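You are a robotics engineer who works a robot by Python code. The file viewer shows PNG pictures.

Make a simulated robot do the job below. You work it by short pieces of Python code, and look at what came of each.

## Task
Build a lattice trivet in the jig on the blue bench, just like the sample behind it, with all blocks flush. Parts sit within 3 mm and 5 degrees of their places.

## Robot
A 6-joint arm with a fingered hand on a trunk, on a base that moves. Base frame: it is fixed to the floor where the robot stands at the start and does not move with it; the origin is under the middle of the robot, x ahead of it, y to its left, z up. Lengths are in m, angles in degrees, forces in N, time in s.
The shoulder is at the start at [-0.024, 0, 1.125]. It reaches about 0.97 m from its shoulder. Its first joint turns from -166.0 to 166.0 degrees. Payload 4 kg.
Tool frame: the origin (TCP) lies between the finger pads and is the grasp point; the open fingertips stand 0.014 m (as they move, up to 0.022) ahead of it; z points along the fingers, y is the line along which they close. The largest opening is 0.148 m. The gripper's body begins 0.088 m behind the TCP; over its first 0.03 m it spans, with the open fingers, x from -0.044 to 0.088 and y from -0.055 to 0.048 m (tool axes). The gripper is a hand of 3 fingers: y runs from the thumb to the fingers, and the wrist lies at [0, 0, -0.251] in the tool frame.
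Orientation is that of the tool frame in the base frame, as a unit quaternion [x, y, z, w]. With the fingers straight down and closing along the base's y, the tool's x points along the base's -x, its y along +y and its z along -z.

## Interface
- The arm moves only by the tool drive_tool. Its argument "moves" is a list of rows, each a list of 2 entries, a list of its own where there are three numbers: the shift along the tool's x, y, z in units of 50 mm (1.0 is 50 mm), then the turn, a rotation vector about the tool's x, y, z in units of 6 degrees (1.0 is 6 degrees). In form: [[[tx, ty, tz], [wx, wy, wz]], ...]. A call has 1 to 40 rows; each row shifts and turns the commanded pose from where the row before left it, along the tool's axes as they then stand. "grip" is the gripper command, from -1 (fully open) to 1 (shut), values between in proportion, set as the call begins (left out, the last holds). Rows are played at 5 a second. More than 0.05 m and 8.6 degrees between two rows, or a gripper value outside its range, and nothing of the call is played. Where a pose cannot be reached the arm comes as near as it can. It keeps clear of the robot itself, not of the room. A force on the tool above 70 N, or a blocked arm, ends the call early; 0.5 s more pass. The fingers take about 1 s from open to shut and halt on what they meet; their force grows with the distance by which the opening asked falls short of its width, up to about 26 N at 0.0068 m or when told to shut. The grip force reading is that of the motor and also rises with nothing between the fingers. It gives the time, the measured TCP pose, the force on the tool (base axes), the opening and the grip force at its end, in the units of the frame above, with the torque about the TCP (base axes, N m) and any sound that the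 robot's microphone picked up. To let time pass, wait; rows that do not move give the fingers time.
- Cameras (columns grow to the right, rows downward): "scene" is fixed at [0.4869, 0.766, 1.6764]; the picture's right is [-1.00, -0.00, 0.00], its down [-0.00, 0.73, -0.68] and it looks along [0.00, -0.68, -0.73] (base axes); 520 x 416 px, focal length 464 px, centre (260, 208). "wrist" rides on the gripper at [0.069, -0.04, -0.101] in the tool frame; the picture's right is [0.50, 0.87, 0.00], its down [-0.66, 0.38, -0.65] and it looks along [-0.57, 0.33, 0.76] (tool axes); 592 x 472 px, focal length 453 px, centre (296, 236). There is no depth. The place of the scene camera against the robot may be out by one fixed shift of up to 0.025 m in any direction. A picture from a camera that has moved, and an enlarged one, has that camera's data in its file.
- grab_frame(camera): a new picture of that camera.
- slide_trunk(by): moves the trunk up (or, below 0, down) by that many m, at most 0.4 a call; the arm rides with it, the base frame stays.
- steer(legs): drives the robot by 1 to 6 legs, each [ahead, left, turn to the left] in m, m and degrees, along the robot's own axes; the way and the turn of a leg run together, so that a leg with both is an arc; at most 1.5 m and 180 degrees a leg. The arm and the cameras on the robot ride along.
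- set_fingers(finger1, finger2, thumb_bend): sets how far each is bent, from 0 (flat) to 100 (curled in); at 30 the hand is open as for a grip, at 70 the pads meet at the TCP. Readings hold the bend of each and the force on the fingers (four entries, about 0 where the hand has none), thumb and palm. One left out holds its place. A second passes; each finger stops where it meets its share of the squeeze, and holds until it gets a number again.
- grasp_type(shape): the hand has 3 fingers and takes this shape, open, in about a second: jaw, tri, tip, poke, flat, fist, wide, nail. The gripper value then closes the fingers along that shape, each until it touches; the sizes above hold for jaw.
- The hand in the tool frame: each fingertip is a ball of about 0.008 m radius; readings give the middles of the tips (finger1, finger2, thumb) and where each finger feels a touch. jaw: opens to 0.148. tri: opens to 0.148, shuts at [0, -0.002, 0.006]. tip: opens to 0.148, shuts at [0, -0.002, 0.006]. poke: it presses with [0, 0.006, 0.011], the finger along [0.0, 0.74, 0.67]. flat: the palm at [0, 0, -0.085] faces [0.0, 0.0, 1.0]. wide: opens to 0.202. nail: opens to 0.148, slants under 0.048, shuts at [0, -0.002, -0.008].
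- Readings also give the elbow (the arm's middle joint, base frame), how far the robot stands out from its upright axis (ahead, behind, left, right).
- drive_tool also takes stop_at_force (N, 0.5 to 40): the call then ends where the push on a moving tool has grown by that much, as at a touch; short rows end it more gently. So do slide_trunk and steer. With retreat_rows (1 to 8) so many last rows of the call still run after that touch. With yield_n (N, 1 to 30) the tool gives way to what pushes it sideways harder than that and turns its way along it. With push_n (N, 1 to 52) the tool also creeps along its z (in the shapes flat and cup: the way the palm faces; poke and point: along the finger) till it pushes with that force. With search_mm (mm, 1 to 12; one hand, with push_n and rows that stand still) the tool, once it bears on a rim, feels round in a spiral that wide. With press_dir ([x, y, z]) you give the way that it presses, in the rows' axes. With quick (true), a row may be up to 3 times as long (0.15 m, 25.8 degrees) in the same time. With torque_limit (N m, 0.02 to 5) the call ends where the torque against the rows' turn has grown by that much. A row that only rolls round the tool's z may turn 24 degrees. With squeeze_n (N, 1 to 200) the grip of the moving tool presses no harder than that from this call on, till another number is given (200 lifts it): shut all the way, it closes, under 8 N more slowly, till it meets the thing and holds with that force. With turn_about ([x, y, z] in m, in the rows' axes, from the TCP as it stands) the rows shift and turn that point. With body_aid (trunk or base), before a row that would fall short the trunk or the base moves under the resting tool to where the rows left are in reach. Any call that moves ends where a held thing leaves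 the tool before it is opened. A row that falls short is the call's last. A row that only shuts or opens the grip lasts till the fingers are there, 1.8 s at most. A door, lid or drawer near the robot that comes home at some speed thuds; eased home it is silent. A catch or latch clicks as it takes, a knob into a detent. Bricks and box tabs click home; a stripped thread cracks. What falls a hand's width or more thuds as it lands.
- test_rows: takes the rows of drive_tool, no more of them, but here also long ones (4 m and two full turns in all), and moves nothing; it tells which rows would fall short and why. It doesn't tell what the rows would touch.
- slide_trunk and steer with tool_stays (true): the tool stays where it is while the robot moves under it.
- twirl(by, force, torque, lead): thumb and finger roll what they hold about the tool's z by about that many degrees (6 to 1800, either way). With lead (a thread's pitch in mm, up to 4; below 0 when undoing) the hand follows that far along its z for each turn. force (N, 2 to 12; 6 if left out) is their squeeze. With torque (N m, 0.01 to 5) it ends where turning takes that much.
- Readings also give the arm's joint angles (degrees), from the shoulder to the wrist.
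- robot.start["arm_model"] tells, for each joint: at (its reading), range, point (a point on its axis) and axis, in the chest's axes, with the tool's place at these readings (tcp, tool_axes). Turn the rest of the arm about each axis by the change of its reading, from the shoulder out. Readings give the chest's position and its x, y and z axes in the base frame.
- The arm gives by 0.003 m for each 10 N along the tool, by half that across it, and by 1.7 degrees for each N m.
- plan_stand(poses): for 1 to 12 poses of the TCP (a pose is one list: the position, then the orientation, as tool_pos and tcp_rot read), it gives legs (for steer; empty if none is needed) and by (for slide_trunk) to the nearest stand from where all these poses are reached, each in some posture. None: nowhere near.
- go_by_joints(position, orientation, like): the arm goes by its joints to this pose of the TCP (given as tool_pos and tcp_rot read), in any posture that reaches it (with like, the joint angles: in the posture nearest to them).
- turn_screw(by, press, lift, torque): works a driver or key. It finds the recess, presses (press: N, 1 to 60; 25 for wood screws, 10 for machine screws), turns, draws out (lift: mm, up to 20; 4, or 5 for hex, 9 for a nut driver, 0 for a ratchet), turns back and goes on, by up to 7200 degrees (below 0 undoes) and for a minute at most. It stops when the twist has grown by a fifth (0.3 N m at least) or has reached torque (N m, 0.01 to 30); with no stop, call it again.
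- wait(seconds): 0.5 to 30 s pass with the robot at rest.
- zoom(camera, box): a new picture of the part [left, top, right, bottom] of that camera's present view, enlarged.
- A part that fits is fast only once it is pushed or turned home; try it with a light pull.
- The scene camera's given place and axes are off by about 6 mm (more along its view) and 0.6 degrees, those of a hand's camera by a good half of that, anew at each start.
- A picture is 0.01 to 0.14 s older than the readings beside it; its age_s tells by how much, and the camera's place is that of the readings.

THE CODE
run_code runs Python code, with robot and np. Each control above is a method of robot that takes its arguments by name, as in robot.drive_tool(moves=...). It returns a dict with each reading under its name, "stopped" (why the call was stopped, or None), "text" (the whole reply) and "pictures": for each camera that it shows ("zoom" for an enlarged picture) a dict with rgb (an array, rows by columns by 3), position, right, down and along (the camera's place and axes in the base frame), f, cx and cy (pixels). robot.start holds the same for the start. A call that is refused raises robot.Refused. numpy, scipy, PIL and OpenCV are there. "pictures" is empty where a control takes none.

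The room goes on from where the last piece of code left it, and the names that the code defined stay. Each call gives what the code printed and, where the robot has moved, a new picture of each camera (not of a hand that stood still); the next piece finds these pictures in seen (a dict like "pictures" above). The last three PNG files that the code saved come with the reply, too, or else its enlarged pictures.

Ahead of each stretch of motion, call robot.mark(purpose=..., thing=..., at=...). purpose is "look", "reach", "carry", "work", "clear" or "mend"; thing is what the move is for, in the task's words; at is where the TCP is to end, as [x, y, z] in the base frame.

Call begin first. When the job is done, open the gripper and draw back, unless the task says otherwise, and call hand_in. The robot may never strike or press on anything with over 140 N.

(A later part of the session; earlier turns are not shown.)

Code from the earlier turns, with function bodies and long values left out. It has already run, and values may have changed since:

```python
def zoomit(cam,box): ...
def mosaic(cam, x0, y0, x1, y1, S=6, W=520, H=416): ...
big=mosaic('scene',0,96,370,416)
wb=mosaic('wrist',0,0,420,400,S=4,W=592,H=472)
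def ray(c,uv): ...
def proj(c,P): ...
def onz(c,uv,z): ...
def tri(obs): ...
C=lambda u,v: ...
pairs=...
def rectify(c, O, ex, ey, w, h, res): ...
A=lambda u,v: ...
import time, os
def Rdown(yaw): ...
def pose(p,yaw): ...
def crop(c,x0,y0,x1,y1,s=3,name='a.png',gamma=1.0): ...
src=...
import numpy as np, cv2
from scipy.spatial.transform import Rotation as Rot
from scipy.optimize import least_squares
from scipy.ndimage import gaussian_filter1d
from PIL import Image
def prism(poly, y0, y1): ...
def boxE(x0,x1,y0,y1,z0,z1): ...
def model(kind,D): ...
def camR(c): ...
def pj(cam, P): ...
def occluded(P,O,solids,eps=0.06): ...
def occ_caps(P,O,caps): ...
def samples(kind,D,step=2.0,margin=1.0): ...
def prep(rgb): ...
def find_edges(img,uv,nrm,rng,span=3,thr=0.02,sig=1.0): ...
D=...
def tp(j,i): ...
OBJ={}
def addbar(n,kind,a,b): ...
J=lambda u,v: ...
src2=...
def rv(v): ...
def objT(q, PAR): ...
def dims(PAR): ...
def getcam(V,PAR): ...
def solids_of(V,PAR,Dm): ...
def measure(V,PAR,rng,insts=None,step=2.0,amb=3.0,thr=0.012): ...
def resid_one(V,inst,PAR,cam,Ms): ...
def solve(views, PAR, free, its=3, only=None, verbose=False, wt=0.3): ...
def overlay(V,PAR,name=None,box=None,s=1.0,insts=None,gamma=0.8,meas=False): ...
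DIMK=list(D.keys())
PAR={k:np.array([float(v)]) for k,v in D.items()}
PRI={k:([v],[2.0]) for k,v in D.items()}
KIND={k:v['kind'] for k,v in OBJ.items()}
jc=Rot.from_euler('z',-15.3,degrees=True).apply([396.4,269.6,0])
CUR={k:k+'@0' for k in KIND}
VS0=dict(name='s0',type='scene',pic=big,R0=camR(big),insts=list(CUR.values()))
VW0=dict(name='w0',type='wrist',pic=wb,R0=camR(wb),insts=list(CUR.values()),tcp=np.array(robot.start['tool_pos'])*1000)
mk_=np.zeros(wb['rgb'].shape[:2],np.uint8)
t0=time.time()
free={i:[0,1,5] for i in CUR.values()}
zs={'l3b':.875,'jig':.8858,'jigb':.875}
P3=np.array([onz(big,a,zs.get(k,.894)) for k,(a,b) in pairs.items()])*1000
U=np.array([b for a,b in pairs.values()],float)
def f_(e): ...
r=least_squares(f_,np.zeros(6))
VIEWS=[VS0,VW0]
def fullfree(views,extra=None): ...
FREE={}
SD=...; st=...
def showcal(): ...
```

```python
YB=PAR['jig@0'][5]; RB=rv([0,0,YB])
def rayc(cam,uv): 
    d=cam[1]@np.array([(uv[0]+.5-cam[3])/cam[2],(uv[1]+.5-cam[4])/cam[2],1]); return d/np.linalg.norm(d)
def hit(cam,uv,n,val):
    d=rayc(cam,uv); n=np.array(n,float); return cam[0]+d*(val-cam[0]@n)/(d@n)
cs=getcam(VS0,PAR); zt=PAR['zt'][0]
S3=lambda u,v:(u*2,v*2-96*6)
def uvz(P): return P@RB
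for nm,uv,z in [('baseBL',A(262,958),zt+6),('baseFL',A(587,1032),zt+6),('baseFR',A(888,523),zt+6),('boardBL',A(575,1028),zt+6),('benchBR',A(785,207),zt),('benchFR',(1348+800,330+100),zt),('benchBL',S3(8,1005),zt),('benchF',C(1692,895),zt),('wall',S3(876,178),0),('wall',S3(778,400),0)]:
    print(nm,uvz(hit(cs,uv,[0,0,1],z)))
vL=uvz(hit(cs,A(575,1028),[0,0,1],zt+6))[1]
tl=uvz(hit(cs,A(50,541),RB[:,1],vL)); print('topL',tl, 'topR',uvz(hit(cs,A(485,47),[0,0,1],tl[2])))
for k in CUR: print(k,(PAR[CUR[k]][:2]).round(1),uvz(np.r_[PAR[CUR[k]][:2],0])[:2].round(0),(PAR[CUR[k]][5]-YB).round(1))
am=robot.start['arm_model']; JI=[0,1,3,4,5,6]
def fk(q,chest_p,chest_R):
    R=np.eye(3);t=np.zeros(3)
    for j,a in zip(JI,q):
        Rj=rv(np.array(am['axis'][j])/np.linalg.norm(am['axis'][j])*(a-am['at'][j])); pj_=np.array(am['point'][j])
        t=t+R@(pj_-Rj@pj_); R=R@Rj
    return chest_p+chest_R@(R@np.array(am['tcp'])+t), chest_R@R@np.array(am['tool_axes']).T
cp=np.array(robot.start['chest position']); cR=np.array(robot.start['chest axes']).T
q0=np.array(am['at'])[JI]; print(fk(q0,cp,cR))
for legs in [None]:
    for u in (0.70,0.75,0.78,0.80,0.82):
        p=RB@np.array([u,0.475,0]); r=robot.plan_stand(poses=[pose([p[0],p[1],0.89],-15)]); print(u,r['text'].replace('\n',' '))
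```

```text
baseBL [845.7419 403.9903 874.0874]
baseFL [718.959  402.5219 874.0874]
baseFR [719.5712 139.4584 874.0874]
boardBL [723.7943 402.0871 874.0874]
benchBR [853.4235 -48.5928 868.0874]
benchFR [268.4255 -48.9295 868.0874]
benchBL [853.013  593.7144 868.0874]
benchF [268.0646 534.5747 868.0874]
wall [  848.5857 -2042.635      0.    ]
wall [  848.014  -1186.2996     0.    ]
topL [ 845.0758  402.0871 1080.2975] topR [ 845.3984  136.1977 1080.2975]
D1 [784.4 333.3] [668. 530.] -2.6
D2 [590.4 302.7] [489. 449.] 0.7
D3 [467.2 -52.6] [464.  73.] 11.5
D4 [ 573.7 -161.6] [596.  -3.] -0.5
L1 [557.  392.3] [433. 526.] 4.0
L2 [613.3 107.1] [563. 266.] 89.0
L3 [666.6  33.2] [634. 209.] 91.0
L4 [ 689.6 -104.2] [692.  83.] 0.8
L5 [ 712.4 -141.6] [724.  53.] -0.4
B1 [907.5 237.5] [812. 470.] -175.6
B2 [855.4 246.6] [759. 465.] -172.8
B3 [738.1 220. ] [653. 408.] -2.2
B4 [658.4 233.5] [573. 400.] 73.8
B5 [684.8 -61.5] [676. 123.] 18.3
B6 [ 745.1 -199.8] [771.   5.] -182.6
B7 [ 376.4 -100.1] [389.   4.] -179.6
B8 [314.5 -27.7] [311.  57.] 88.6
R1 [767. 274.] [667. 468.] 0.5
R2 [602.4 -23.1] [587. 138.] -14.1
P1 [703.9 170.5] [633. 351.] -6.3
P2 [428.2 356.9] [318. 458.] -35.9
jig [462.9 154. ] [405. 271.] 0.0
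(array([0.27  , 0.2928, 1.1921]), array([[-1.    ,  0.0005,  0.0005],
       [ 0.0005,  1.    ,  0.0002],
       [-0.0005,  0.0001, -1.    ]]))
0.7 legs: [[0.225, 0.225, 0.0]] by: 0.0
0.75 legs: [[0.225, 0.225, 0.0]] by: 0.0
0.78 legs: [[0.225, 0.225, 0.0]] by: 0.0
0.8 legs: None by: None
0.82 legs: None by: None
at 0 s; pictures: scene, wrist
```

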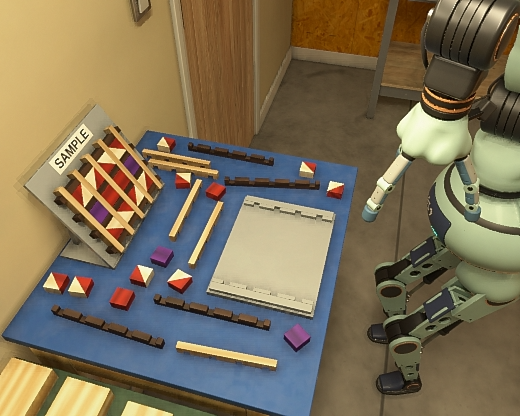

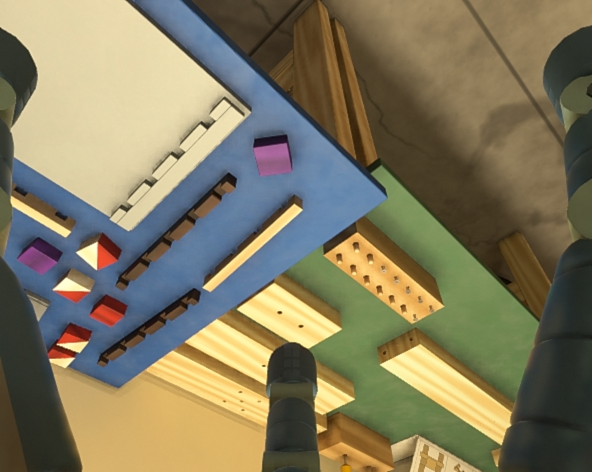

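```python
def rel_row(p0,R0,p1,R1):
    return [list(map(float,R0.T@(np.array(p1)-np.array(p0))/0.05)),list(map(float,np.degrees(Rot.from_matrix(R0.T@R1).as_rotvec())/6))]
p0=np.array(robot.start['tool_pos']); R0=Rot.from_quat(robot.start['tcp_rot']).as_matrix()
sh=np.array([-0.024,0,1.125])
for az in (0,30):
  for d in (0.17,0.19,0.21,0.23,0.26,0.68,0.70,0.71,0.72,0.73,0.76):
    p=np.array([sh[0]+d*np.cos(np.radians(az)),d*np.sin(np.radians(az)),0.895])
    r=robot.test_rows(moves=[rel_row(p0,R0,p,Rdown(az-60).as_matrix())]); print(az,d,r['text'].replace('\n',' | ')[:330])
lo=np.array([am['range'][j][0] for j in JI]);hi=np.array([am['range'][j][1] for j in JI])
def ik(p,R,cp,cR,qi=None):
    def f(q):
        a,b=fk(q,cp,cR); return np.r_[(a-p)*1000,np.degrees(Rot.from_matrix(b.T@R).as_rotvec())*3]
    r=least_squares(f,np.clip(q0 if qi is None else qi,lo+1e-3,hi-1e-3),bounds=(lo,hi)); return r.x,np.abs(r.fun).max()
for d in (0.17,0.19,0.21,0.23,0.26,0.4,0.6,0.68,0.70,0.71,0.72,0.73):
    print(d,*ik(np.array([sh[0]+d,0,0.895]),Rdown(-60).as_matrix(),cp,cR))
```

```text
0 0.17 would fall short: row 1 (row 1: joint 3 at its end (1 is at the shoulder); short by 0.17 m and 23.0 degrees; the last pose is in reach with the trunk moved by -0.2 m; with body_aid the robot looks for a place from which the rows are in reach) | fingertips at the last pose, as now bent (base frame): [[0.145, 0.083, 0.89], [0.216,
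0 0.19 would fall short: row 1 (row 1: joint 3 at its end (1 is at the shoulder); short by 0.154 m and 21.0 degrees; the last pose is in reach with the trunk moved by -0.2 m; with body_aid the robot looks for a place from which the rows are in reach) | fingertips at the last pose, as now bent (base frame): [[0.165, 0.083, 0.89], [0.236
0 0.21 would fall short: row 1 (row 1: joint 3 at its end (1 is at the shoulder); short by 0.137 m and 19.0 degrees; the last pose is in reach with the trunk moved by -0.15 m; with body_aid the robot looks for a place from which the rows are in reach) | fingertips at the last pose, as now bent (base frame): [[0.185, 0.083, 0.89], [0.25
0 0.23 would fall short: row 1 (row 1: joint 3 at its end (1 is at the shoulder); short by 0.117 m and 16.0 degrees; the last pose is in reach with the trunk moved by -0.15 m; with body_aid the robot looks for a place from which the rows are in reach) | fingertips at the last pose, as now bent (base frame): [[0.205, 0.083, 0.89], [0.27
0 0.26 would fall short: row 1 (row 1: joint 3 at its end (1 is at the shoulder); short by 0.069 m and 10.0 degrees; the last pose is in reach with the trunk moved by -0.05 m; with body_aid the robot looks for a place from which the rows are in reach) | fingertips at the last pose, as now bent (base frame): [[0.235, 0.083, 0.89], [0.30
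0 0.68 every row is in reach | fingertips at the last pose, as now bent (base frame): [[0.655, 0.082, 0.89], [0.726, -0.041, 0.89], [0.584, -0.041, 0.89]]
0 0.7 every row is in reach | fingertips at the last pose, as now bent (base frame): [[0.675, 0.082, 0.89], [0.746, -0.041, 0.89], [0.604, -0.041, 0.89]]
0 0.71 every row is in reach | fingertips at the last pose, as now bent (base frame): [[0.685, 0.082, 0.89], [0.756, -0.041, 0.89], [0.614, -0.041, 0.89]]
0 0.72 every row is in reach | fingertips at the last pose, as now bent (base frame): [[0.695, 0.082, 0.89], [0.766, -0.041, 0.89], [0.624, -0.041, 0.89]]
0 0.73 would fall short: row 1 (row 1: the arm is stretched; short by 0.008 m and 1.0 degrees; no clear posture reaches the last pose from here; it does with the base 0.1 m ahead and 0.0 to the left; it does with the tool turned by [-4.0, -14.0, 0.0] degrees about the base axes; with body_aid the robot looks for a place from which the 
0 0.76 would fall short: row 1 (row 1: the arm is stretched; short by 0.049 m and 5.0 degrees; no clear posture reaches the last pose from here; it does with the base 0.1 m ahead and 0.0 to the left; it does with the tool turned by [15.0, -26.0, 0.0] degrees about the base axes; with body_aid the robot looks for a place from which the 
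30 0.17 would fall short: row 1 (row 1: joint 3 at its end (1 is at the shoulder); short by 0.136 m and 11.0 degrees; the last pose is in reach with the trunk moved by -0.2 m; with body_aid the robot looks for a place from which the rows are in reach) | fingertips at the last pose, as now bent (base frame): [[0.082, 0.157, 0.89], [0.205
30 0.19 would fall short: row 1 (row 1: joint 3 at its end (1 is at the shoulder); short by 0.118 m and 10.0 degrees; the last pose is in reach with the trunk moved by -0.2 m; with body_aid the robot looks for a place from which the rows are in reach) | fingertips at the last pose, as now bent (base frame): [[0.099, 0.167, 0.89], [0.222
30 0.21 would fall short: row 1 (row 1: joint 3 at its end (1 is at the shoulder); short by 0.099 m and 9.0 degrees; the last pose is in reach with the trunk moved by -0.15 m; with body_aid the robot looks for a place from which the rows are in reach) | fingertips at the last pose, as now bent (base frame): [[0.116, 0.177, 0.89], [0.239
30 0.23 would fall short: row 1 (row 1: joint 3 at its end (1 is at the shoulder); short by 0.077 m and 7.0 degrees; the last pose is in reach with the trunk moved by -0.15 m; with body_aid the robot looks for a place from which the rows are in reach) | fingertips at the last pose, as now bent (base frame): [[0.134, 0.187, 0.89], [0.257
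30 0.26 would fall short: row 1 (row 1: joint 3 at its end (1 is at the shoulder); short by 0.037 m and 3.0 degrees; the last pose is in reach with the trunk moved by -0.05 m; with body_aid the robot looks for a place from which the rows are in reach) | fingertips at the last pose, as now bent (base frame): [[0.16, 0.202, 0.89], [0.283,
30 0.68 every row is in reach | fingertips at the last pose, as now bent (base frame): [[0.523, 0.412, 0.89], [0.646, 0.34, 0.89], [0.523, 0.269, 0.89]]
30 0.7 every row is in reach | fingertips at the last pose, as now bent (base frame): [[0.541, 0.421, 0.89], [0.664, 0.35, 0.89], [0.541, 0.279, 0.89]]
30 0.71 every row is in reach | fingertips at the last pose, as now bent (base frame): [[0.549, 0.426, 0.89], [0.672, 0.355, 0.89], [0.549, 0.284, 0.89]]
30 0.72 every row is in reach | fingertips at the last pose, as now bent (base frame): [[0.558, 0.431, 0.89], [0.681, 0.36, 0.89], [0.558, 0.289, 0.89]]
30 0.73 would fall short: row 1 (row 1: the arm is stretched; short by 0.009 m and 1.0 degrees; no clear posture reaches the last pose from here; it does with the base 0.1 m ahead and 0.0 to the left; it does with the tool turned by [4.0, -14.0, 0.0] degrees about the base axes; with body_aid the robot looks for a place from which the r
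30 0.76 would fall short: row 1 (row 1: the arm is stretched; short by 0.052 m and 3.0 degrees; no clear posture reaches the last pose from here; it does with the base 0.071 m ahead and 0.071 to the left; it does with the tool turned by [26.0, -15.0, 0.0] degrees about the base axes; with body_aid the robot looks for a place from which 
0.17 [ -0.2764  12.3393 147.      -0.0704  29.6072 -29.6592] 43.069678441170794
0.19 [ -0.2483  11.6018 147.      -0.0695  27.254  -29.6892] 35.00857268089657
0.21 [ -0.2256  11.0597 147.      -0.0708  24.7017 -29.7114] 26.94366843706814
0.23 [ -0.2068  10.6993 147.      -0.0743  21.9638 -29.7271] 18.873123535377236
0.26 [ -0.184   10.4737 147.      -0.0854  17.536  -29.7395] 6.758111066808083
0.4 [ -0.1206  20.8172 124.7907  -0.0387  26.8049 -29.8501] 2.220446049250313e-13
0.6 [ -0.0812  42.4056  79.7348  -0.015   50.2725 -29.9144] 1.2212453270876722e-12
0.68 [ -0.0719  56.0275  51.5242  -0.0109  64.8612 -29.9288] 4.440892098500626e-13
0.7 [ -0.0699  61.2571  40.6915  -0.01    70.4643 -29.9321] 2.220446049250313e-13
0.71 [ -0.0689  64.7959  33.3551  -0.0096  74.2618 -29.9339] 6.661338147750939e-13
0.72 [ -0.068   70.5145  21.4841  -0.0091  80.4143 -29.9361] 2.220446049250313e-13
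0.73 [ -0.0671  75.0496  12.0705  -0.0089  84.1174 -29.9378] 3.055423288471476
at 0 s; pictures: scene, wrist
```

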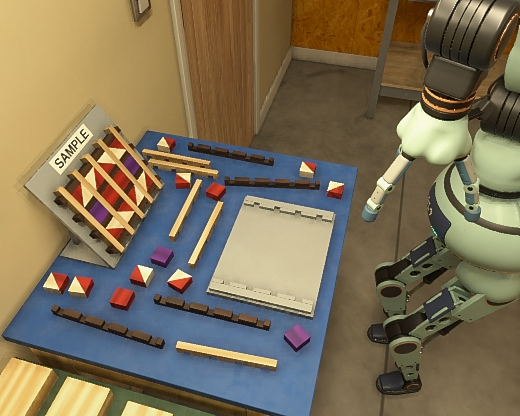

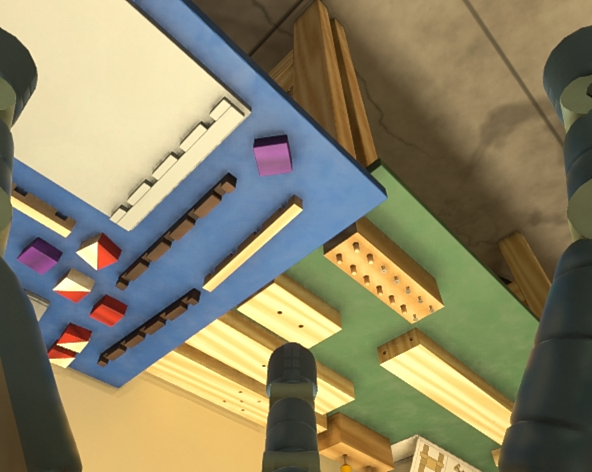

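```python
def B2W(u,v,z): return np.r_[(RB@np.array([u,v,0.]))[:2],z]/1000
def Rb(yb): return Rdown(yb+YB).as_matrix()
shift=np.array([0.129,0.111,0])
for nm,(u,v,yb) in dict(s0=(336,295,-90),s0b=(325,290,-90),D1=(644,535,-2),D4=(572,0,0),L5=(724,58,0),L4=(622,88,0),Lr=(405,178,0),B6=(771,5,0),B6b=(753,5,-270),c=(356,197,-90),c2=(356,215,0),c3=(356,246,0),B7=(389,4,0),B7b=(389,4,-180)).items():
    out=[]
    for z in (880,950):
        p=B2W(u,v,z)-shift; mid=np.array([0.42,0.1,1.0]); Rm=Rb(-70 if yb>-200 else -160)
        r=robot.test_rows(moves=[rel_row(p0,R0,mid,Rm),rel_row(mid,Rm,p,Rb(yb))]); out.append(r['text'].split('|')[0].split('\n')[0][:110])
    print(nm,round(np.linalg.norm((p-sh)[:2]),3),out)
```

```text
s0 0.309 ['every row is in reach', 'every row is in reach']
s0b 0.297 ['every row is in reach', 'every row is in reach']
D1 0.698 ['every row is in reach', 'every row is in reach']
D4 0.518 ['every row is in reach', 'every row is in reach']
L5 0.657 ['every row is in reach', 'every row is in reach']
L4 0.552 ['every row is in reach', 'every row is in reach']
Lr 0.336 ['every row is in reach', 'every row is in reach']
B6 0.711 ['every row is in reach', 'every row is in reach']
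B6b 0.694 ['every row is in reach', 'every row is in reach']
c 0.291 ['every row is in reach', 'every row is in reach']
c2 0.295 ['every row is in reach', 'every row is in reach']
c3 0.305 ['every row is in reach', 'every row is in reach']
B7 0.343 ['every row is in reach', 'every row is in reach']
B7b 0.343 ['every row is in reach', 'every row is in reach']
at 0 s; pictures: scene, wrist
```

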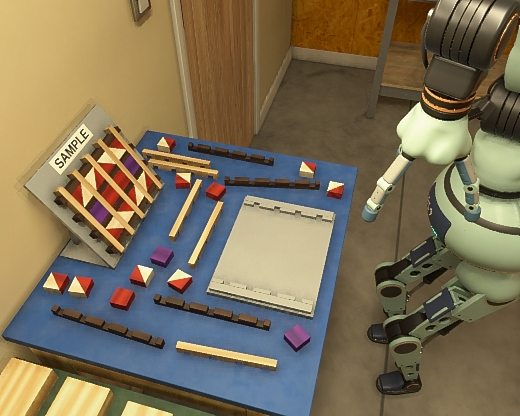

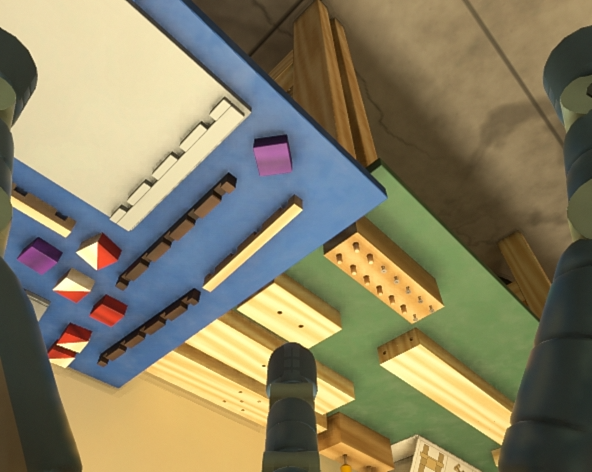

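```python
robot.mark(purpose='reach',thing='dark bar (step up to the bench)',at=[0.40,0.404,1.19])
r=robot.steer(legs=[[0.129,0.111,0.0]]); print(r['text']); LAST=r
```

```text
clock: 4.3
tool_pos: [0.3284, 0.3422, 1.1916]
tcp_rot: [0.001, 1.0, 0.0, 0.0]
wrist_force: [-0.1, 0.8, -0.2]
moment: [0.02, 0.0, -0.03]
gripper_width: 0.1476
finger_force: 0.1
shape: jaw
bend: [30.0, 30.0, 30.0]
finger forces: [0.0, 0.0, 0.0, 0.0, 0.0, 0.0]
fingertips: [[0.0707, 0.0411, 0.0062], [-0.0706, 0.0412, 0.0059], [-0.0002, -0.0822, 0.0051]]
joint angles: [-49.5, 0.1, 0.0, 99.6, -6.0, 75.3, -39.2]
elbow: [0.1082, 0.0808, 1.4903]
trunk travel left (down, up): [-0.275, 0.042]
robot x, y, heading: [0.0588, 0.0506, -0.2]
stands out: [0.354, 0.278, 0.348, 0.26]
chest position: [0.0041, 0.0497, 1.1295]
chest axes: [[0.9912, -0.0015, -0.1322], [0.0016, 1.0, 0.0], [0.1322, -0.0002, 0.9912]]
stops so far: 1
stopped in leg 1: the robot was blocked (the scanner: something stands in the base's way); the commanded pose is now the measured one
at 4 s; pictures: scene, wrist
```

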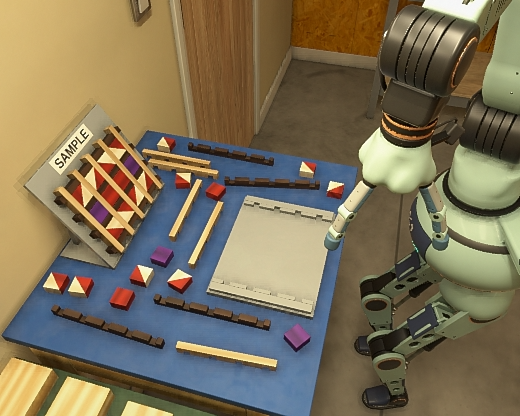

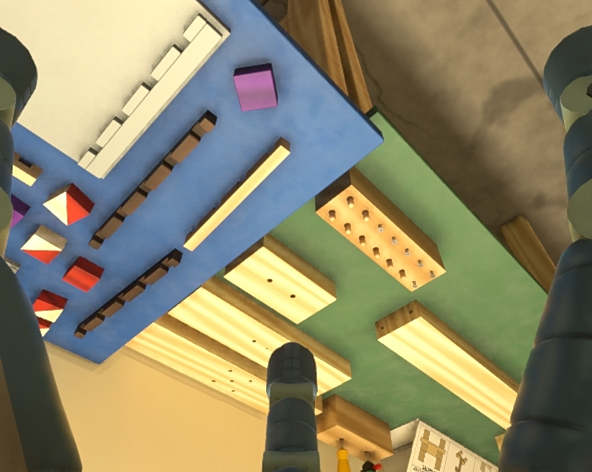

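```python
def mosaic(cam,x0,y0,x1,y1,S):
    W,H=(520,416) if cam=='scene' else (592,472)
    tw,th=W/S,H/S; f0=robot.start['pictures'][cam]['f']; cx0,cy0=W/2,H/2
    x0=max(0,int(x0));y0=max(0,int(y0));x1=min(W,int(np.ceil(x1)));y1=min(H,int(np.ceil(y1)))
    out=np.zeros(((y1-y0)*S,(x1-x0)*S,3),np.float32); have=np.zeros(out.shape[:2],bool)
    ov=5 if cam=='scene' else 8
    def starts(a,b,t,M):
        n=max(1,int(np.ceil((b-a-ov)/(t-ov)))); 
        s=np.linspace(a,b-t,n) if n>1 else np.array([a])
        return np.clip(np.round(s),0,M-t)
    for y in starts(y0,y1,th,H):
        for x in starts(x0,x1,tw,W):
            p=zoomit(cam,[float(x),float(y),float(x+tw),float(y+th)])
            k=S*f0/p['f']; ox=(cx0-x0)*S-k*p['cx']; oy=(cy0-y0)*S-k*p['cy']
            M=np.array([[k,0,ox+0.5*k-0.5],[0,k,oy+0.5*k-0.5]])
            w=cv2.warpAffine(p['rgb'],M,(out.shape[1],out.shape[0]),flags=cv2.INTER_LINEAR).astype(np.float32)
            m=np.zeros(p['rgb'].shape[:2],np.uint8); m[2:-2,2:-2]=1
            m=cv2.warpAffine(m,M,(out.shape[1],out.shape[0]),flags=cv2.INTER_NEAREST)>0
            o=m&have
            if o.sum()>500:
                a=out[o];b=w[o]; g=(a.max(1)<240)&(b.max(1)<240)&(b.max(1)>20)
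                if g.sum()>200: w*=a[g].sum()/b[g].sum()
            out[m&~have]=w[m&~have]; have|=m
    q=dict(p); q['rgb']=np.clip(out,0,255).astype(np.uint8); q['f']=f0*S; q['cx']=(cx0-x0)*S; q['cy']=(cy0-y0)*S
    return q
def toolT(r): return np.array(r['tool_pos'])*1000,Rot.from_quat(r['tcp_rot']).as_matrix()
def handcaps(r,pad=1.5):
    t,R=toolT(r); caps=[]
    for tip in np.array(r['fingertips'])*1000:
        d=np.r_[tip[:2]/np.linalg.norm(tip[:2]),0]; base=d*39+[0,0,-87]
        caps.append((t+R@tip,t+R@(tip+(base-tip)*0.3),9.5+pad)); caps.append((t+R@(tip+(base-tip)*0.3),t+R@base,12+pad))
    return caps
def bodycaps(r):
    t,R=toolT(r); T=lambda *a:t+R@np.array(a,float)
    return [(T(0,0,-130),T(0,0,-260),58.),(T(76,-44,-108),T(45,-26,-150),24.),(T(0,0,-260),np.array(r['elbow'])*1000,65.)]
NV=[0]
def wview(r,S=3,box=(0,0,592,472),insts=None):
    NV[0]+=1; pic=mosaic('wrist',*box,S); nm='w%d'%NV[0]
    V=dict(name=nm,type='wrist',pic=pic,R0=camR(pic),insts=insts or list(CUR.values()),tcp=toolT(r)[0],caps=handcaps(r),r={k:v for k,v in r.items() if k!='pictures'})
    PAR[nm]=np.zeros(6);PRI[nm]=(np.zeros(6),[.6,.6,.6,.1,.1,.1]); return V
def sview(r,box,insts=None):
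    NV[0]+=1; pic=mosaic('scene',*box,6)
    return dict(name='s%d'%NV[0],type='scene',pic=pic,R0=VS0['R0'],insts=insts or list(CUR.values()),caps=handcaps(r)+bodycaps(r),r={k:v for k,v in r.items() if k!='pictures'})
t0=time.time(); V=wview(LAST); print(time.time()-t0)
t,R=toolT(LAST); print(R.T@(V['pic']['position']*1000-t), V['pic']['position'], LAST['pictures']['wrist']['position'])
VIEWS.append(V)
for rng in(8,4,3):
    measure(V,PAR,rng); st,SD=solve(VIEWS,PAR,fullfree(VIEWS),its=2)
showcal(); print(PAR['w0'],PAR[V['name']])
overlay(V,PAR,'a.png',None,0.9)
```

```text
13.441072225570679
Traceback (most recent call last):
  File "code15", line 46, in <module>
    t,R=toolT(LAST); print(R.T@(V['pic']['position']*1000-t), V['pic']['position'], LAST['pictures']['wrist']['position'])
                                                                                    ~~~~~~~~~~~~~~~~^^^^^^^^^
KeyError: 'wrist'
at 4 s; pictures: 131_zoom.png, 132_zoom.png, 133_zoom.png
```

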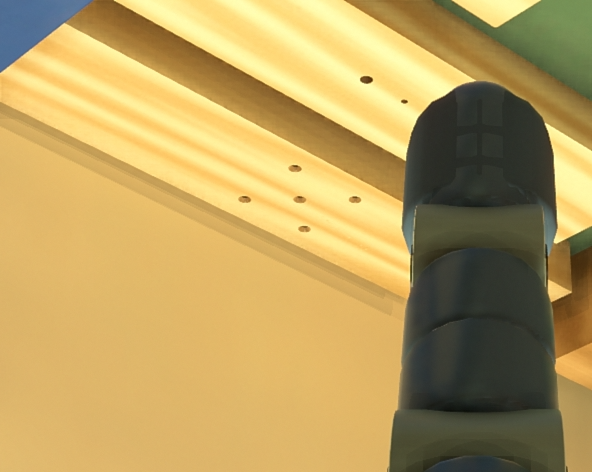

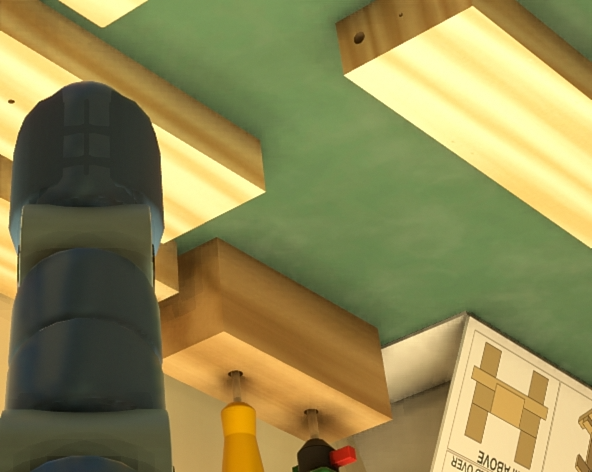

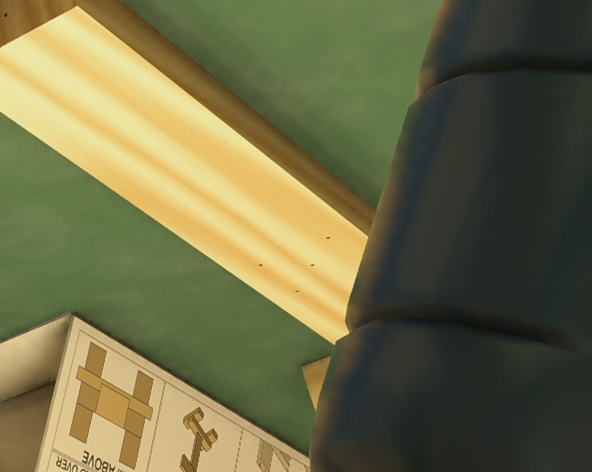

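```python
t,R=toolT(LAST); print(R.T@(V['pic']['position']*1000-t), V['pic']['position'])
VIEWS.append(V)
for rng in(8,4,3):
    measure(V,PAR,rng); st,SD=solve(VIEWS,PAR,fullfree(VIEWS),its=2)
showcal(); print(PAR['w0'],PAR[V['name']])
cw=getcam(VW0,PAR)
for uv in [(1177,95),(1272,3),(1306,35),(1325,75),(1345,72)]: print('leg foot',uvz(hit(cw,uv,[0,0,1],0)))
_=overlay(V,PAR,'a.png',None,0.8)
```

```text
[  67.8225  -38.8357 -101.5   ] [0.2605 0.3035 1.2931]
{'w': 12.64, 'h': 19.04, 'p': 49.12, 'c': 1.0, 'Ld': 232.45, 'Ll': 183.42, 'nd': 13.58, 'nl': 13.47, 'hn': 9.29, 'b': 35.35, 'hb': 19.04, 'bp': 35.08, 'hbp': 18.83, 'jt': 11.03, 'jh': 8.29, 'jX': 215.88, 'jY': 275.37, 'jx': 205.59, 'ji': 233.77, 'jo': 267.04, 'jtooth': 216.0, 'js': 13.93, 'zt': 867.8}
scene [ 7.9034 -2.0699 -7.2535  0.0127 -0.1239  0.1052] [3.0378 2.3433 3.4851 0.0195 0.1555 0.1667]
mount [ 0.2354  0.2994 -1.7517  0.0629  0.0891 -0.0422] [1.972  2.4442 3.0219 0.0715 0.1603 0.1807]
zt [867.8013] [3.3901]
jig@0 [463.8778 154.2085   0.       0.       0.     -15.376 ] [1.7914 1.7618 0.2271]
[ 0.3     0.4074  0.1753 -0.0132  0.0297 -0.0065] [-0.3197 -0.4072 -0.1378  0.0123 -0.0246  0.0118]
leg foot [385.2588 554.9514   0.    ]
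leg foot [301.4481 558.2098   0.    ]
leg foot [298.5107 588.064    0.    ]
leg foot [305.9432 615.287    0.    ]
leg foot [295.184  623.2391   0.    ]
at 4 s; pictures: a.png
```

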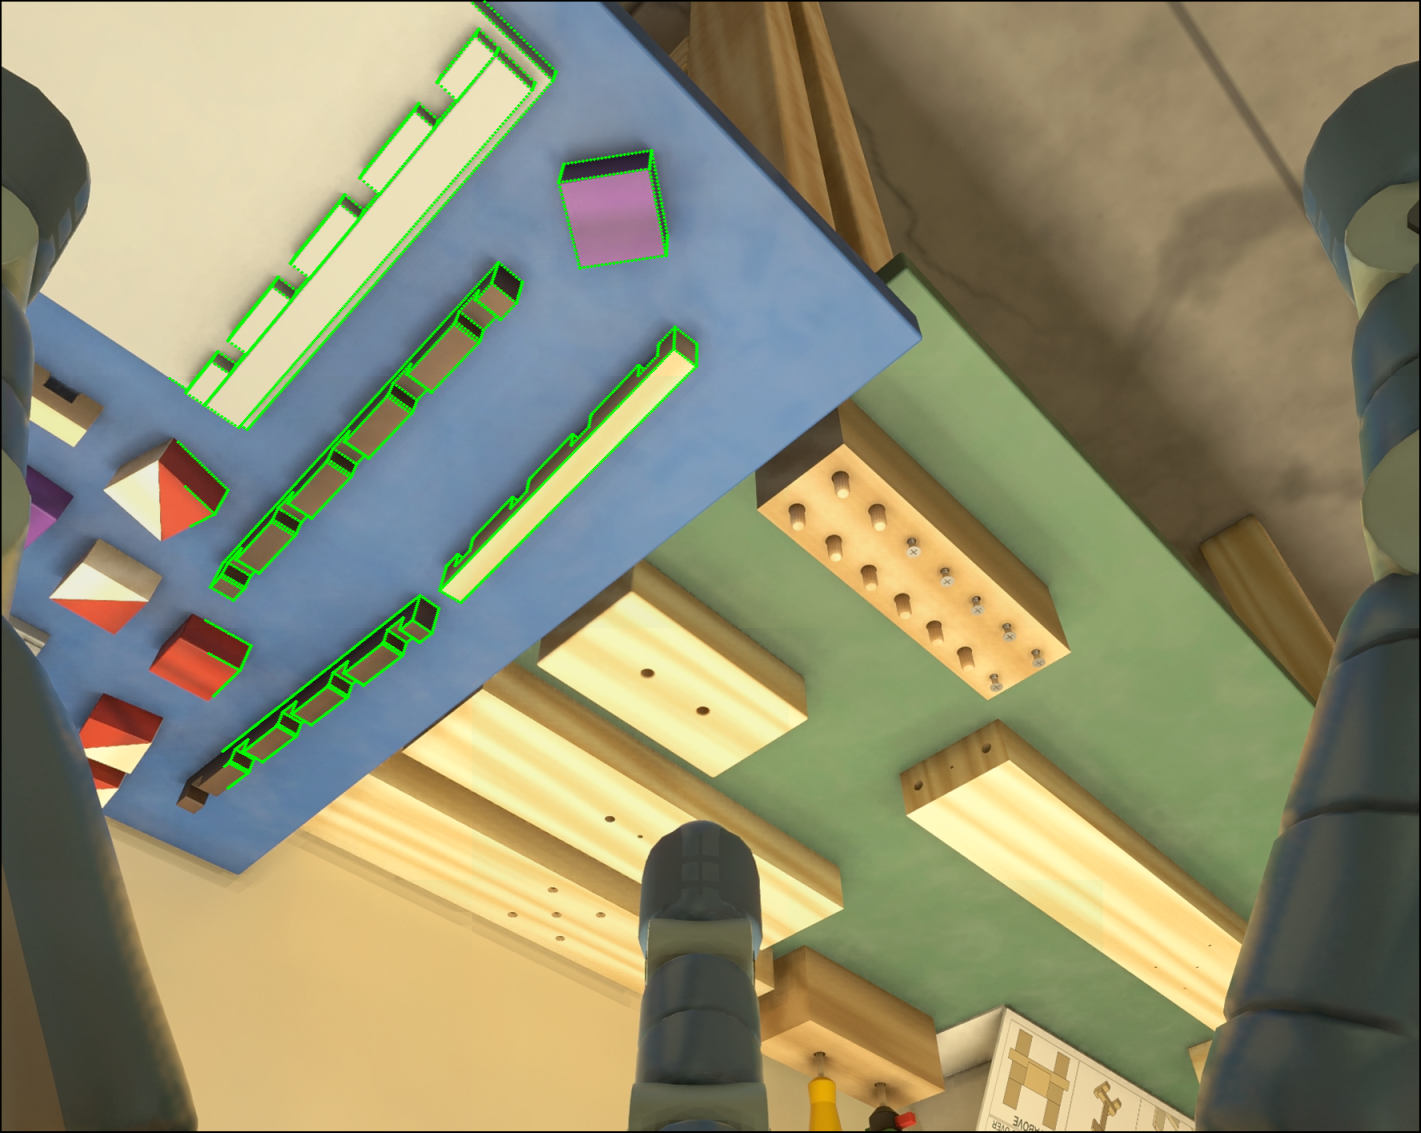

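```python
robot.mark(purpose='reach',thing='dark bar (step up to the bench)',at=[0.404,0.505,1.19])
r=robot.steer(legs=[[0.01,0.11,0.0],[0.066,0.053,0.0]]); print(r['text']); LAST=r
```

```text
clock: 6.5
tool_pos: [0.4114, 0.5079, 1.1897]
tcp_rot: [0.0, 1.0, -0.002, -0.001]
wrist_force: [1.5, 0.2, 0.0]
moment: [-0.05, 0.07, -0.01]
gripper_width: 0.1476
finger_force: 0.1
shape: jaw
bend: [30.0, 30.0, 30.0]
finger forces: [0.0, 0.0, 0.0, 0.0, 0.0, 0.0]
fingertips: [[0.0707, 0.0411, 0.0062], [-0.0706, 0.0412, 0.0059], [-0.0002, -0.0822, 0.0051]]
joint angles: [-49.5, 0.2, 0.0, 99.6, -6.0, 75.4, -39.2]
elbow: [0.1888, 0.244, 1.4932]
trunk travel left (down, up): [-0.275, 0.042]
robot x, y, heading: [0.1359, 0.2128, 0.3]
stands out: [0.357, 0.276, 0.352, 0.26]
chest position: [0.0865, 0.2139, 1.1302]
chest axes: [[0.9909, -0.0004, -0.1348], [0.0001, 1.0, -0.0022], [0.1348, 0.0022, 0.9909]]
stops so far: 1
at 7 s; pictures: scene, wrist
```

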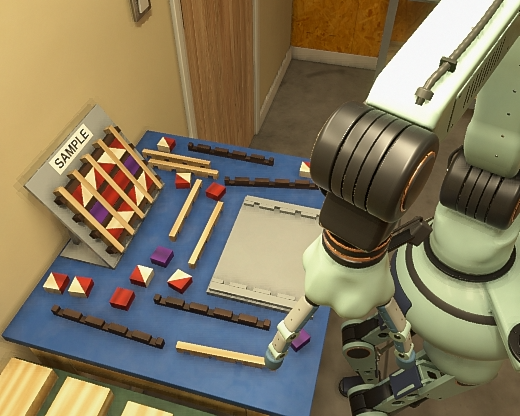

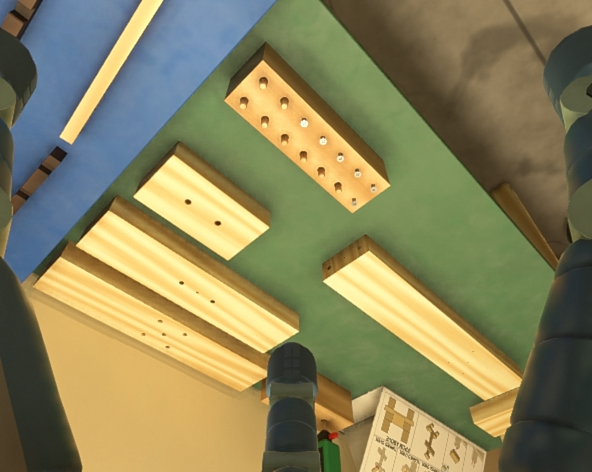

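```python
from scipy.special import comb
LOG=[]
def sm(x): x=np.clip(x,0,1); return x*x*(3-2*x)
def bez(ctrl,n=200):
    ctrl=np.array(ctrl,float); k=len(ctrl)-1; s=np.linspace(0,1,n)
    return sum(comb(k,i)*(s**i*(1-s)**(k-i))[:,None]*ctrl[i] for i in range(k+1))
def path(pts,R0,R1,rspan=(0,1),rotvec=None,vmax=42.,wmax=8.0,acc=14.,nmin=1):
    # pts dense polyline (mm); returns list of (p,R) with an eased speed profile
    pts=np.array(pts,float)
    if len(pts)==2: pts=bez(pts)
    d=np.r_[0,np.cumsum(np.linalg.norm(np.diff(pts,axis=0),axis=1))]; u=d/d[-1] if d[-1]>1e-6 else np.linspace(0,1,len(pts))
    w=np.degrees(Rot.from_matrix(R1@R0.T).as_rotvec()) if rotvec is None else np.array(rotvec,float)
    x=np.clip((u-rspan[0])/(rspan[1]-rspan[0]),0,1); a=0.5*x+0.5*sm(x)
    Rfix=(rv(w)@R0).T@R1   # what is left over (tilt), spread evenly
    wf=np.degrees(Rot.from_matrix(Rfix).as_rotvec())
    ang=np.linalg.norm(w)+np.linalg.norm(wf)
    c=np.r_[0,np.cumsum(np.maximum(np.diff(d)/vmax,np.diff(a)*ang/wmax)+1e-9)]; Ctot=c[-1]
    am_=acc/vmax
    n=max(nmin,1)
    while True:
        k=np.arange(n); v=np.minimum(np.minimum((k+0.6)*am_,(n-k-0.4)*am_),1.0)
        if v.sum()>=Ctot: break
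        n+=1
    cs_=np.cumsum(v)/v.sum()*Ctot; out=[]
    for ci in cs_:
        p=np.array([np.interp(ci,c,pts[:,j]) for j in range(3)]); ai=np.interp(ci,c,a)
        out.append((p,rv(w*ai)@R0@rv(wf*ai)))
    out[-1]=(pts[-1],R1); return out
def rows_of(start,poses):
    rows=[];p,R=start
    for p1,R1 in poses:
        rows.append(rel_row(p/1000,R,p1/1000,R1)); p,R=p1,R1
    return rows
def brief(r):
    t,R=toolT(r); e=np.degrees(Rot.from_matrix(R@CMD[1].T).as_rotvec())
    print('t=%.1f'%r['clock'],'tcp',t.round(1),'read-cmd',(t-CMD[0]).round(1),e.round(2),'F',r['wrist_force'],'w',r['gripper_width'],'gf',r['finger_force'],'stopped',r['stopped'])
    print('   tips',(np.array(r['fingertips'])*1000).round(1).tolist(),'bend',r['bend'],'ff',r['finger forces'],'q',r['joint angles'])
    ex=[l for l in r['text'].split('\n') if l.split(':')[0] not in('clock','tool_pos','tcp_rot','wrist_force','moment','gripper_width','finger_force','shape','bend','finger forces','fingertips','joint angles','elbow','trunk travel left (down, up)','robot x, y, heading','stands out','chest position','chest axes','stops so far')]
    if ex: print('   ',ex)
def go(poses,check=True,**kw):
    global CMD,LAST
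    rows=rows_of(CMD,poses)
    if check and len(rows)>3:
        tr=robot.test_rows(moves=rows)['text']
        if not tr.startswith('every row'): raise RuntimeError(tr)
    r=robot.drive_tool(moves=rows,**kw); LAST=r
    if r['stopped']: print('STOP',r['stopped']); CMD=toolT(r)
    else: CMD=(np.array(poses[-1][0],float),poses[-1][1])
    LOG.append((CMD,{k:v for k,v in r.items() if k!='pictures'},{k:v for k,v in r['pictures'].get('wrist',{}).items() if k!='rgb'}))
    print(len(rows),'rows'); brief(r); return r
def mark(purpose,thing,p): robot.mark(purpose=purpose,thing=thing,at=[round(float(a)/1000,4) for a in p])
def Ryaw(yaw): return Rdown(yaw).as_matrix()
def gripv(w): return float(np.clip(1-2*w/148.,-1,1))
UP=np.array([0,0,1.])
CMD=toolT(LAST)
Ro,to=objT(PAR['D2@0'],PAR); Rg=Ryaw(PAR['D2@0'][5])
pg=to+Ro@np.array([-24.5,0,15])-Rg@np.array([0,-4.8,10.5]); print(pg)
ph=pg+UP*55
mark('reach','dark bar',pg)
r=go(path(bez([CMD[0],ph+UP*120,ph]),CMD[1],Rg,rspan=(0,0.8)),grip=gripv(36))
```

```text
[568.8602 314.0331 893.3013]
12 rows
t=9.3 tcp [565.4 311.9 948.4] read-cmd [-3.5 -2.1  0.1] [0.24 0.08 0.18] F [-0.7, -0.2, 0.4] w 0.0355 gf 0.0 stopped None
   tips [[22.1, 13.1, 6.5], [-21.8, 12.0, 5.7], [-0.2, -25.6, 6.4]] bend [61.0, 61.0, 61.0] ff [0.1, 0.0, 0.0, 0.0, 0.1, 0.0] q [-12.7, 20.7, 0.0, 111.6, -2.3, 40.3, -61.1]
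    ["joints allow a turn about the tool's z of: [230.0, -110.0]"]
at 9 s; pictures: scene, wrist
```

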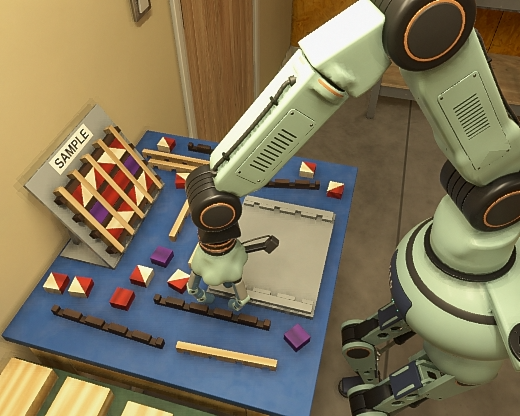

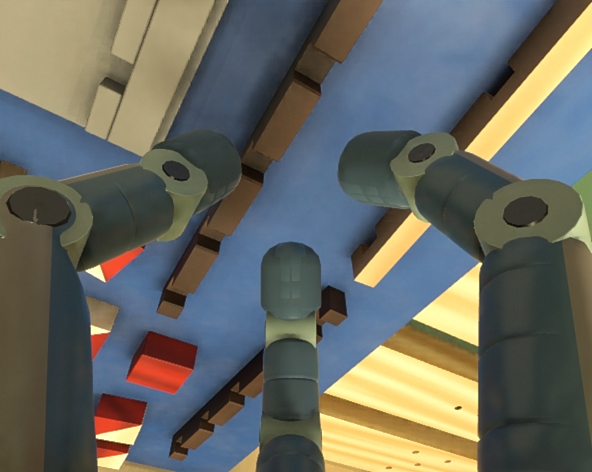

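```python
V=wview(LAST); V['caps']=None
t,R=toolT(LAST); print(R.T@(V['pic']['position']*1000-t), V['pic']['position'],LAST['pictures']['wrist']['position'], fk(np.array(LAST['joint angles'])[JI],np.array(LAST['chest position']),np.array(LAST['chest axes']).T)[0],LAST['chest position'],LAST['chest axes'],LAST['robot x, y, heading'])
Vs=sview(LAST,(170,170,290,330))
Image.fromarray(cv2.resize(Vs['pic']['rgb'],None,fx=1.4,fy=1.4)).save('b.png')
_=overlay(V,PAR,'a.png',None,0.8)
```

```text
Traceback (most recent call last):
  File "code19", line 3, in <module>
    t,R=toolT(LAST); print(R.T@(V['pic']['position']*1000-t), V['pic']['position'],LAST['pictures']['wrist']['position'], fk(np.array(LAST['joint angles'])[JI],np.array(LAST['chest position']),np.array(LAST['chest axes']).T)[0],LAST['chest position'],LAST['chest axes'],LAST['robot x, y, heading'])
                                                                                   ~~~~~~~~~~~~~~~~^^^^^^^^^
KeyError: 'wrist'
at 9 s; pictures: 152_zoom.png, 153_zoom.png, 154_zoom.png
```

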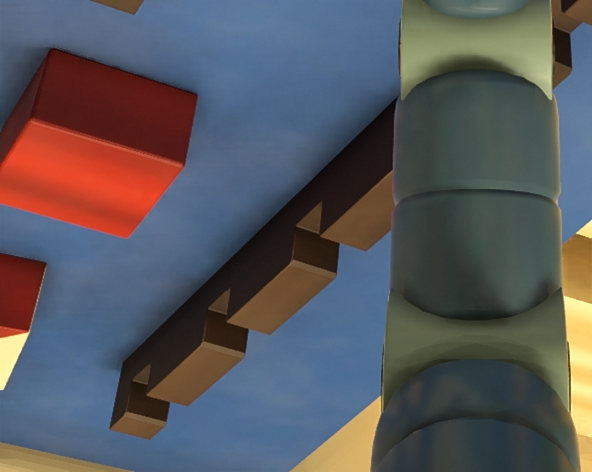

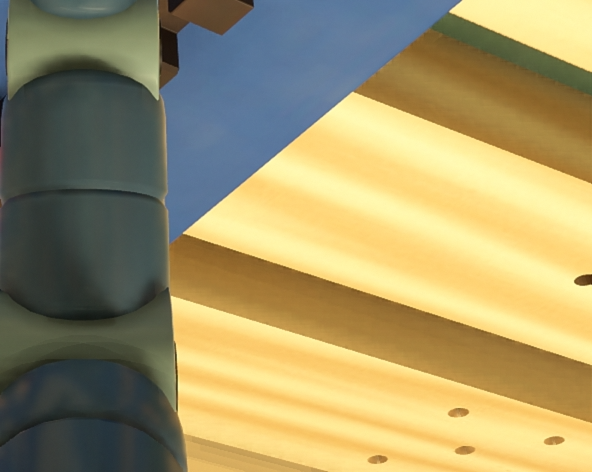

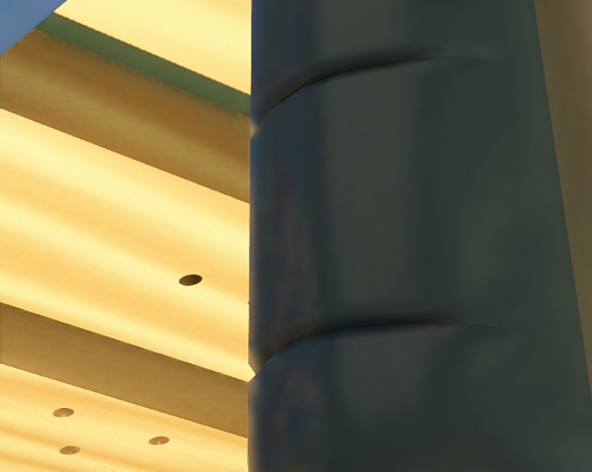

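```python
t,R=toolT(LAST); print(R.T@(V['pic']['position']*1000-t), V['pic']['position'],seen['wrist']['position'] if 'wrist' in seen else None, fk(np.array(LAST['joint angles'])[JI],np.array(LAST['chest position']),np.array(LAST['chest axes']).T)[0],LAST['chest position'],LAST['chest axes'],LAST['robot x, y, heading'])
Vs=sview(LAST,(170,170,290,330))
Image.fromarray(cv2.resize(Vs['pic']['rgb'],None,fx=1.4,fy=1.4)).save('b.png')
_=overlay(V,PAR,'a.png',None,0.8)
```

```text
[  68.4758  -38.2002 -102.2726] [0.4897 0.2916 1.0507] [0.4897 0.2916 1.0507] [0.5648 0.3119 0.9492] [0.0834, 0.2124, 1.1306] [[0.9912, -0.0001, -0.1323], [0.0001, 1.0, 0.0], [0.1323, 0.0, 0.9912]] [0.1362, 0.2131, 0.3]
at 9 s; pictures: b.png, a.png
```

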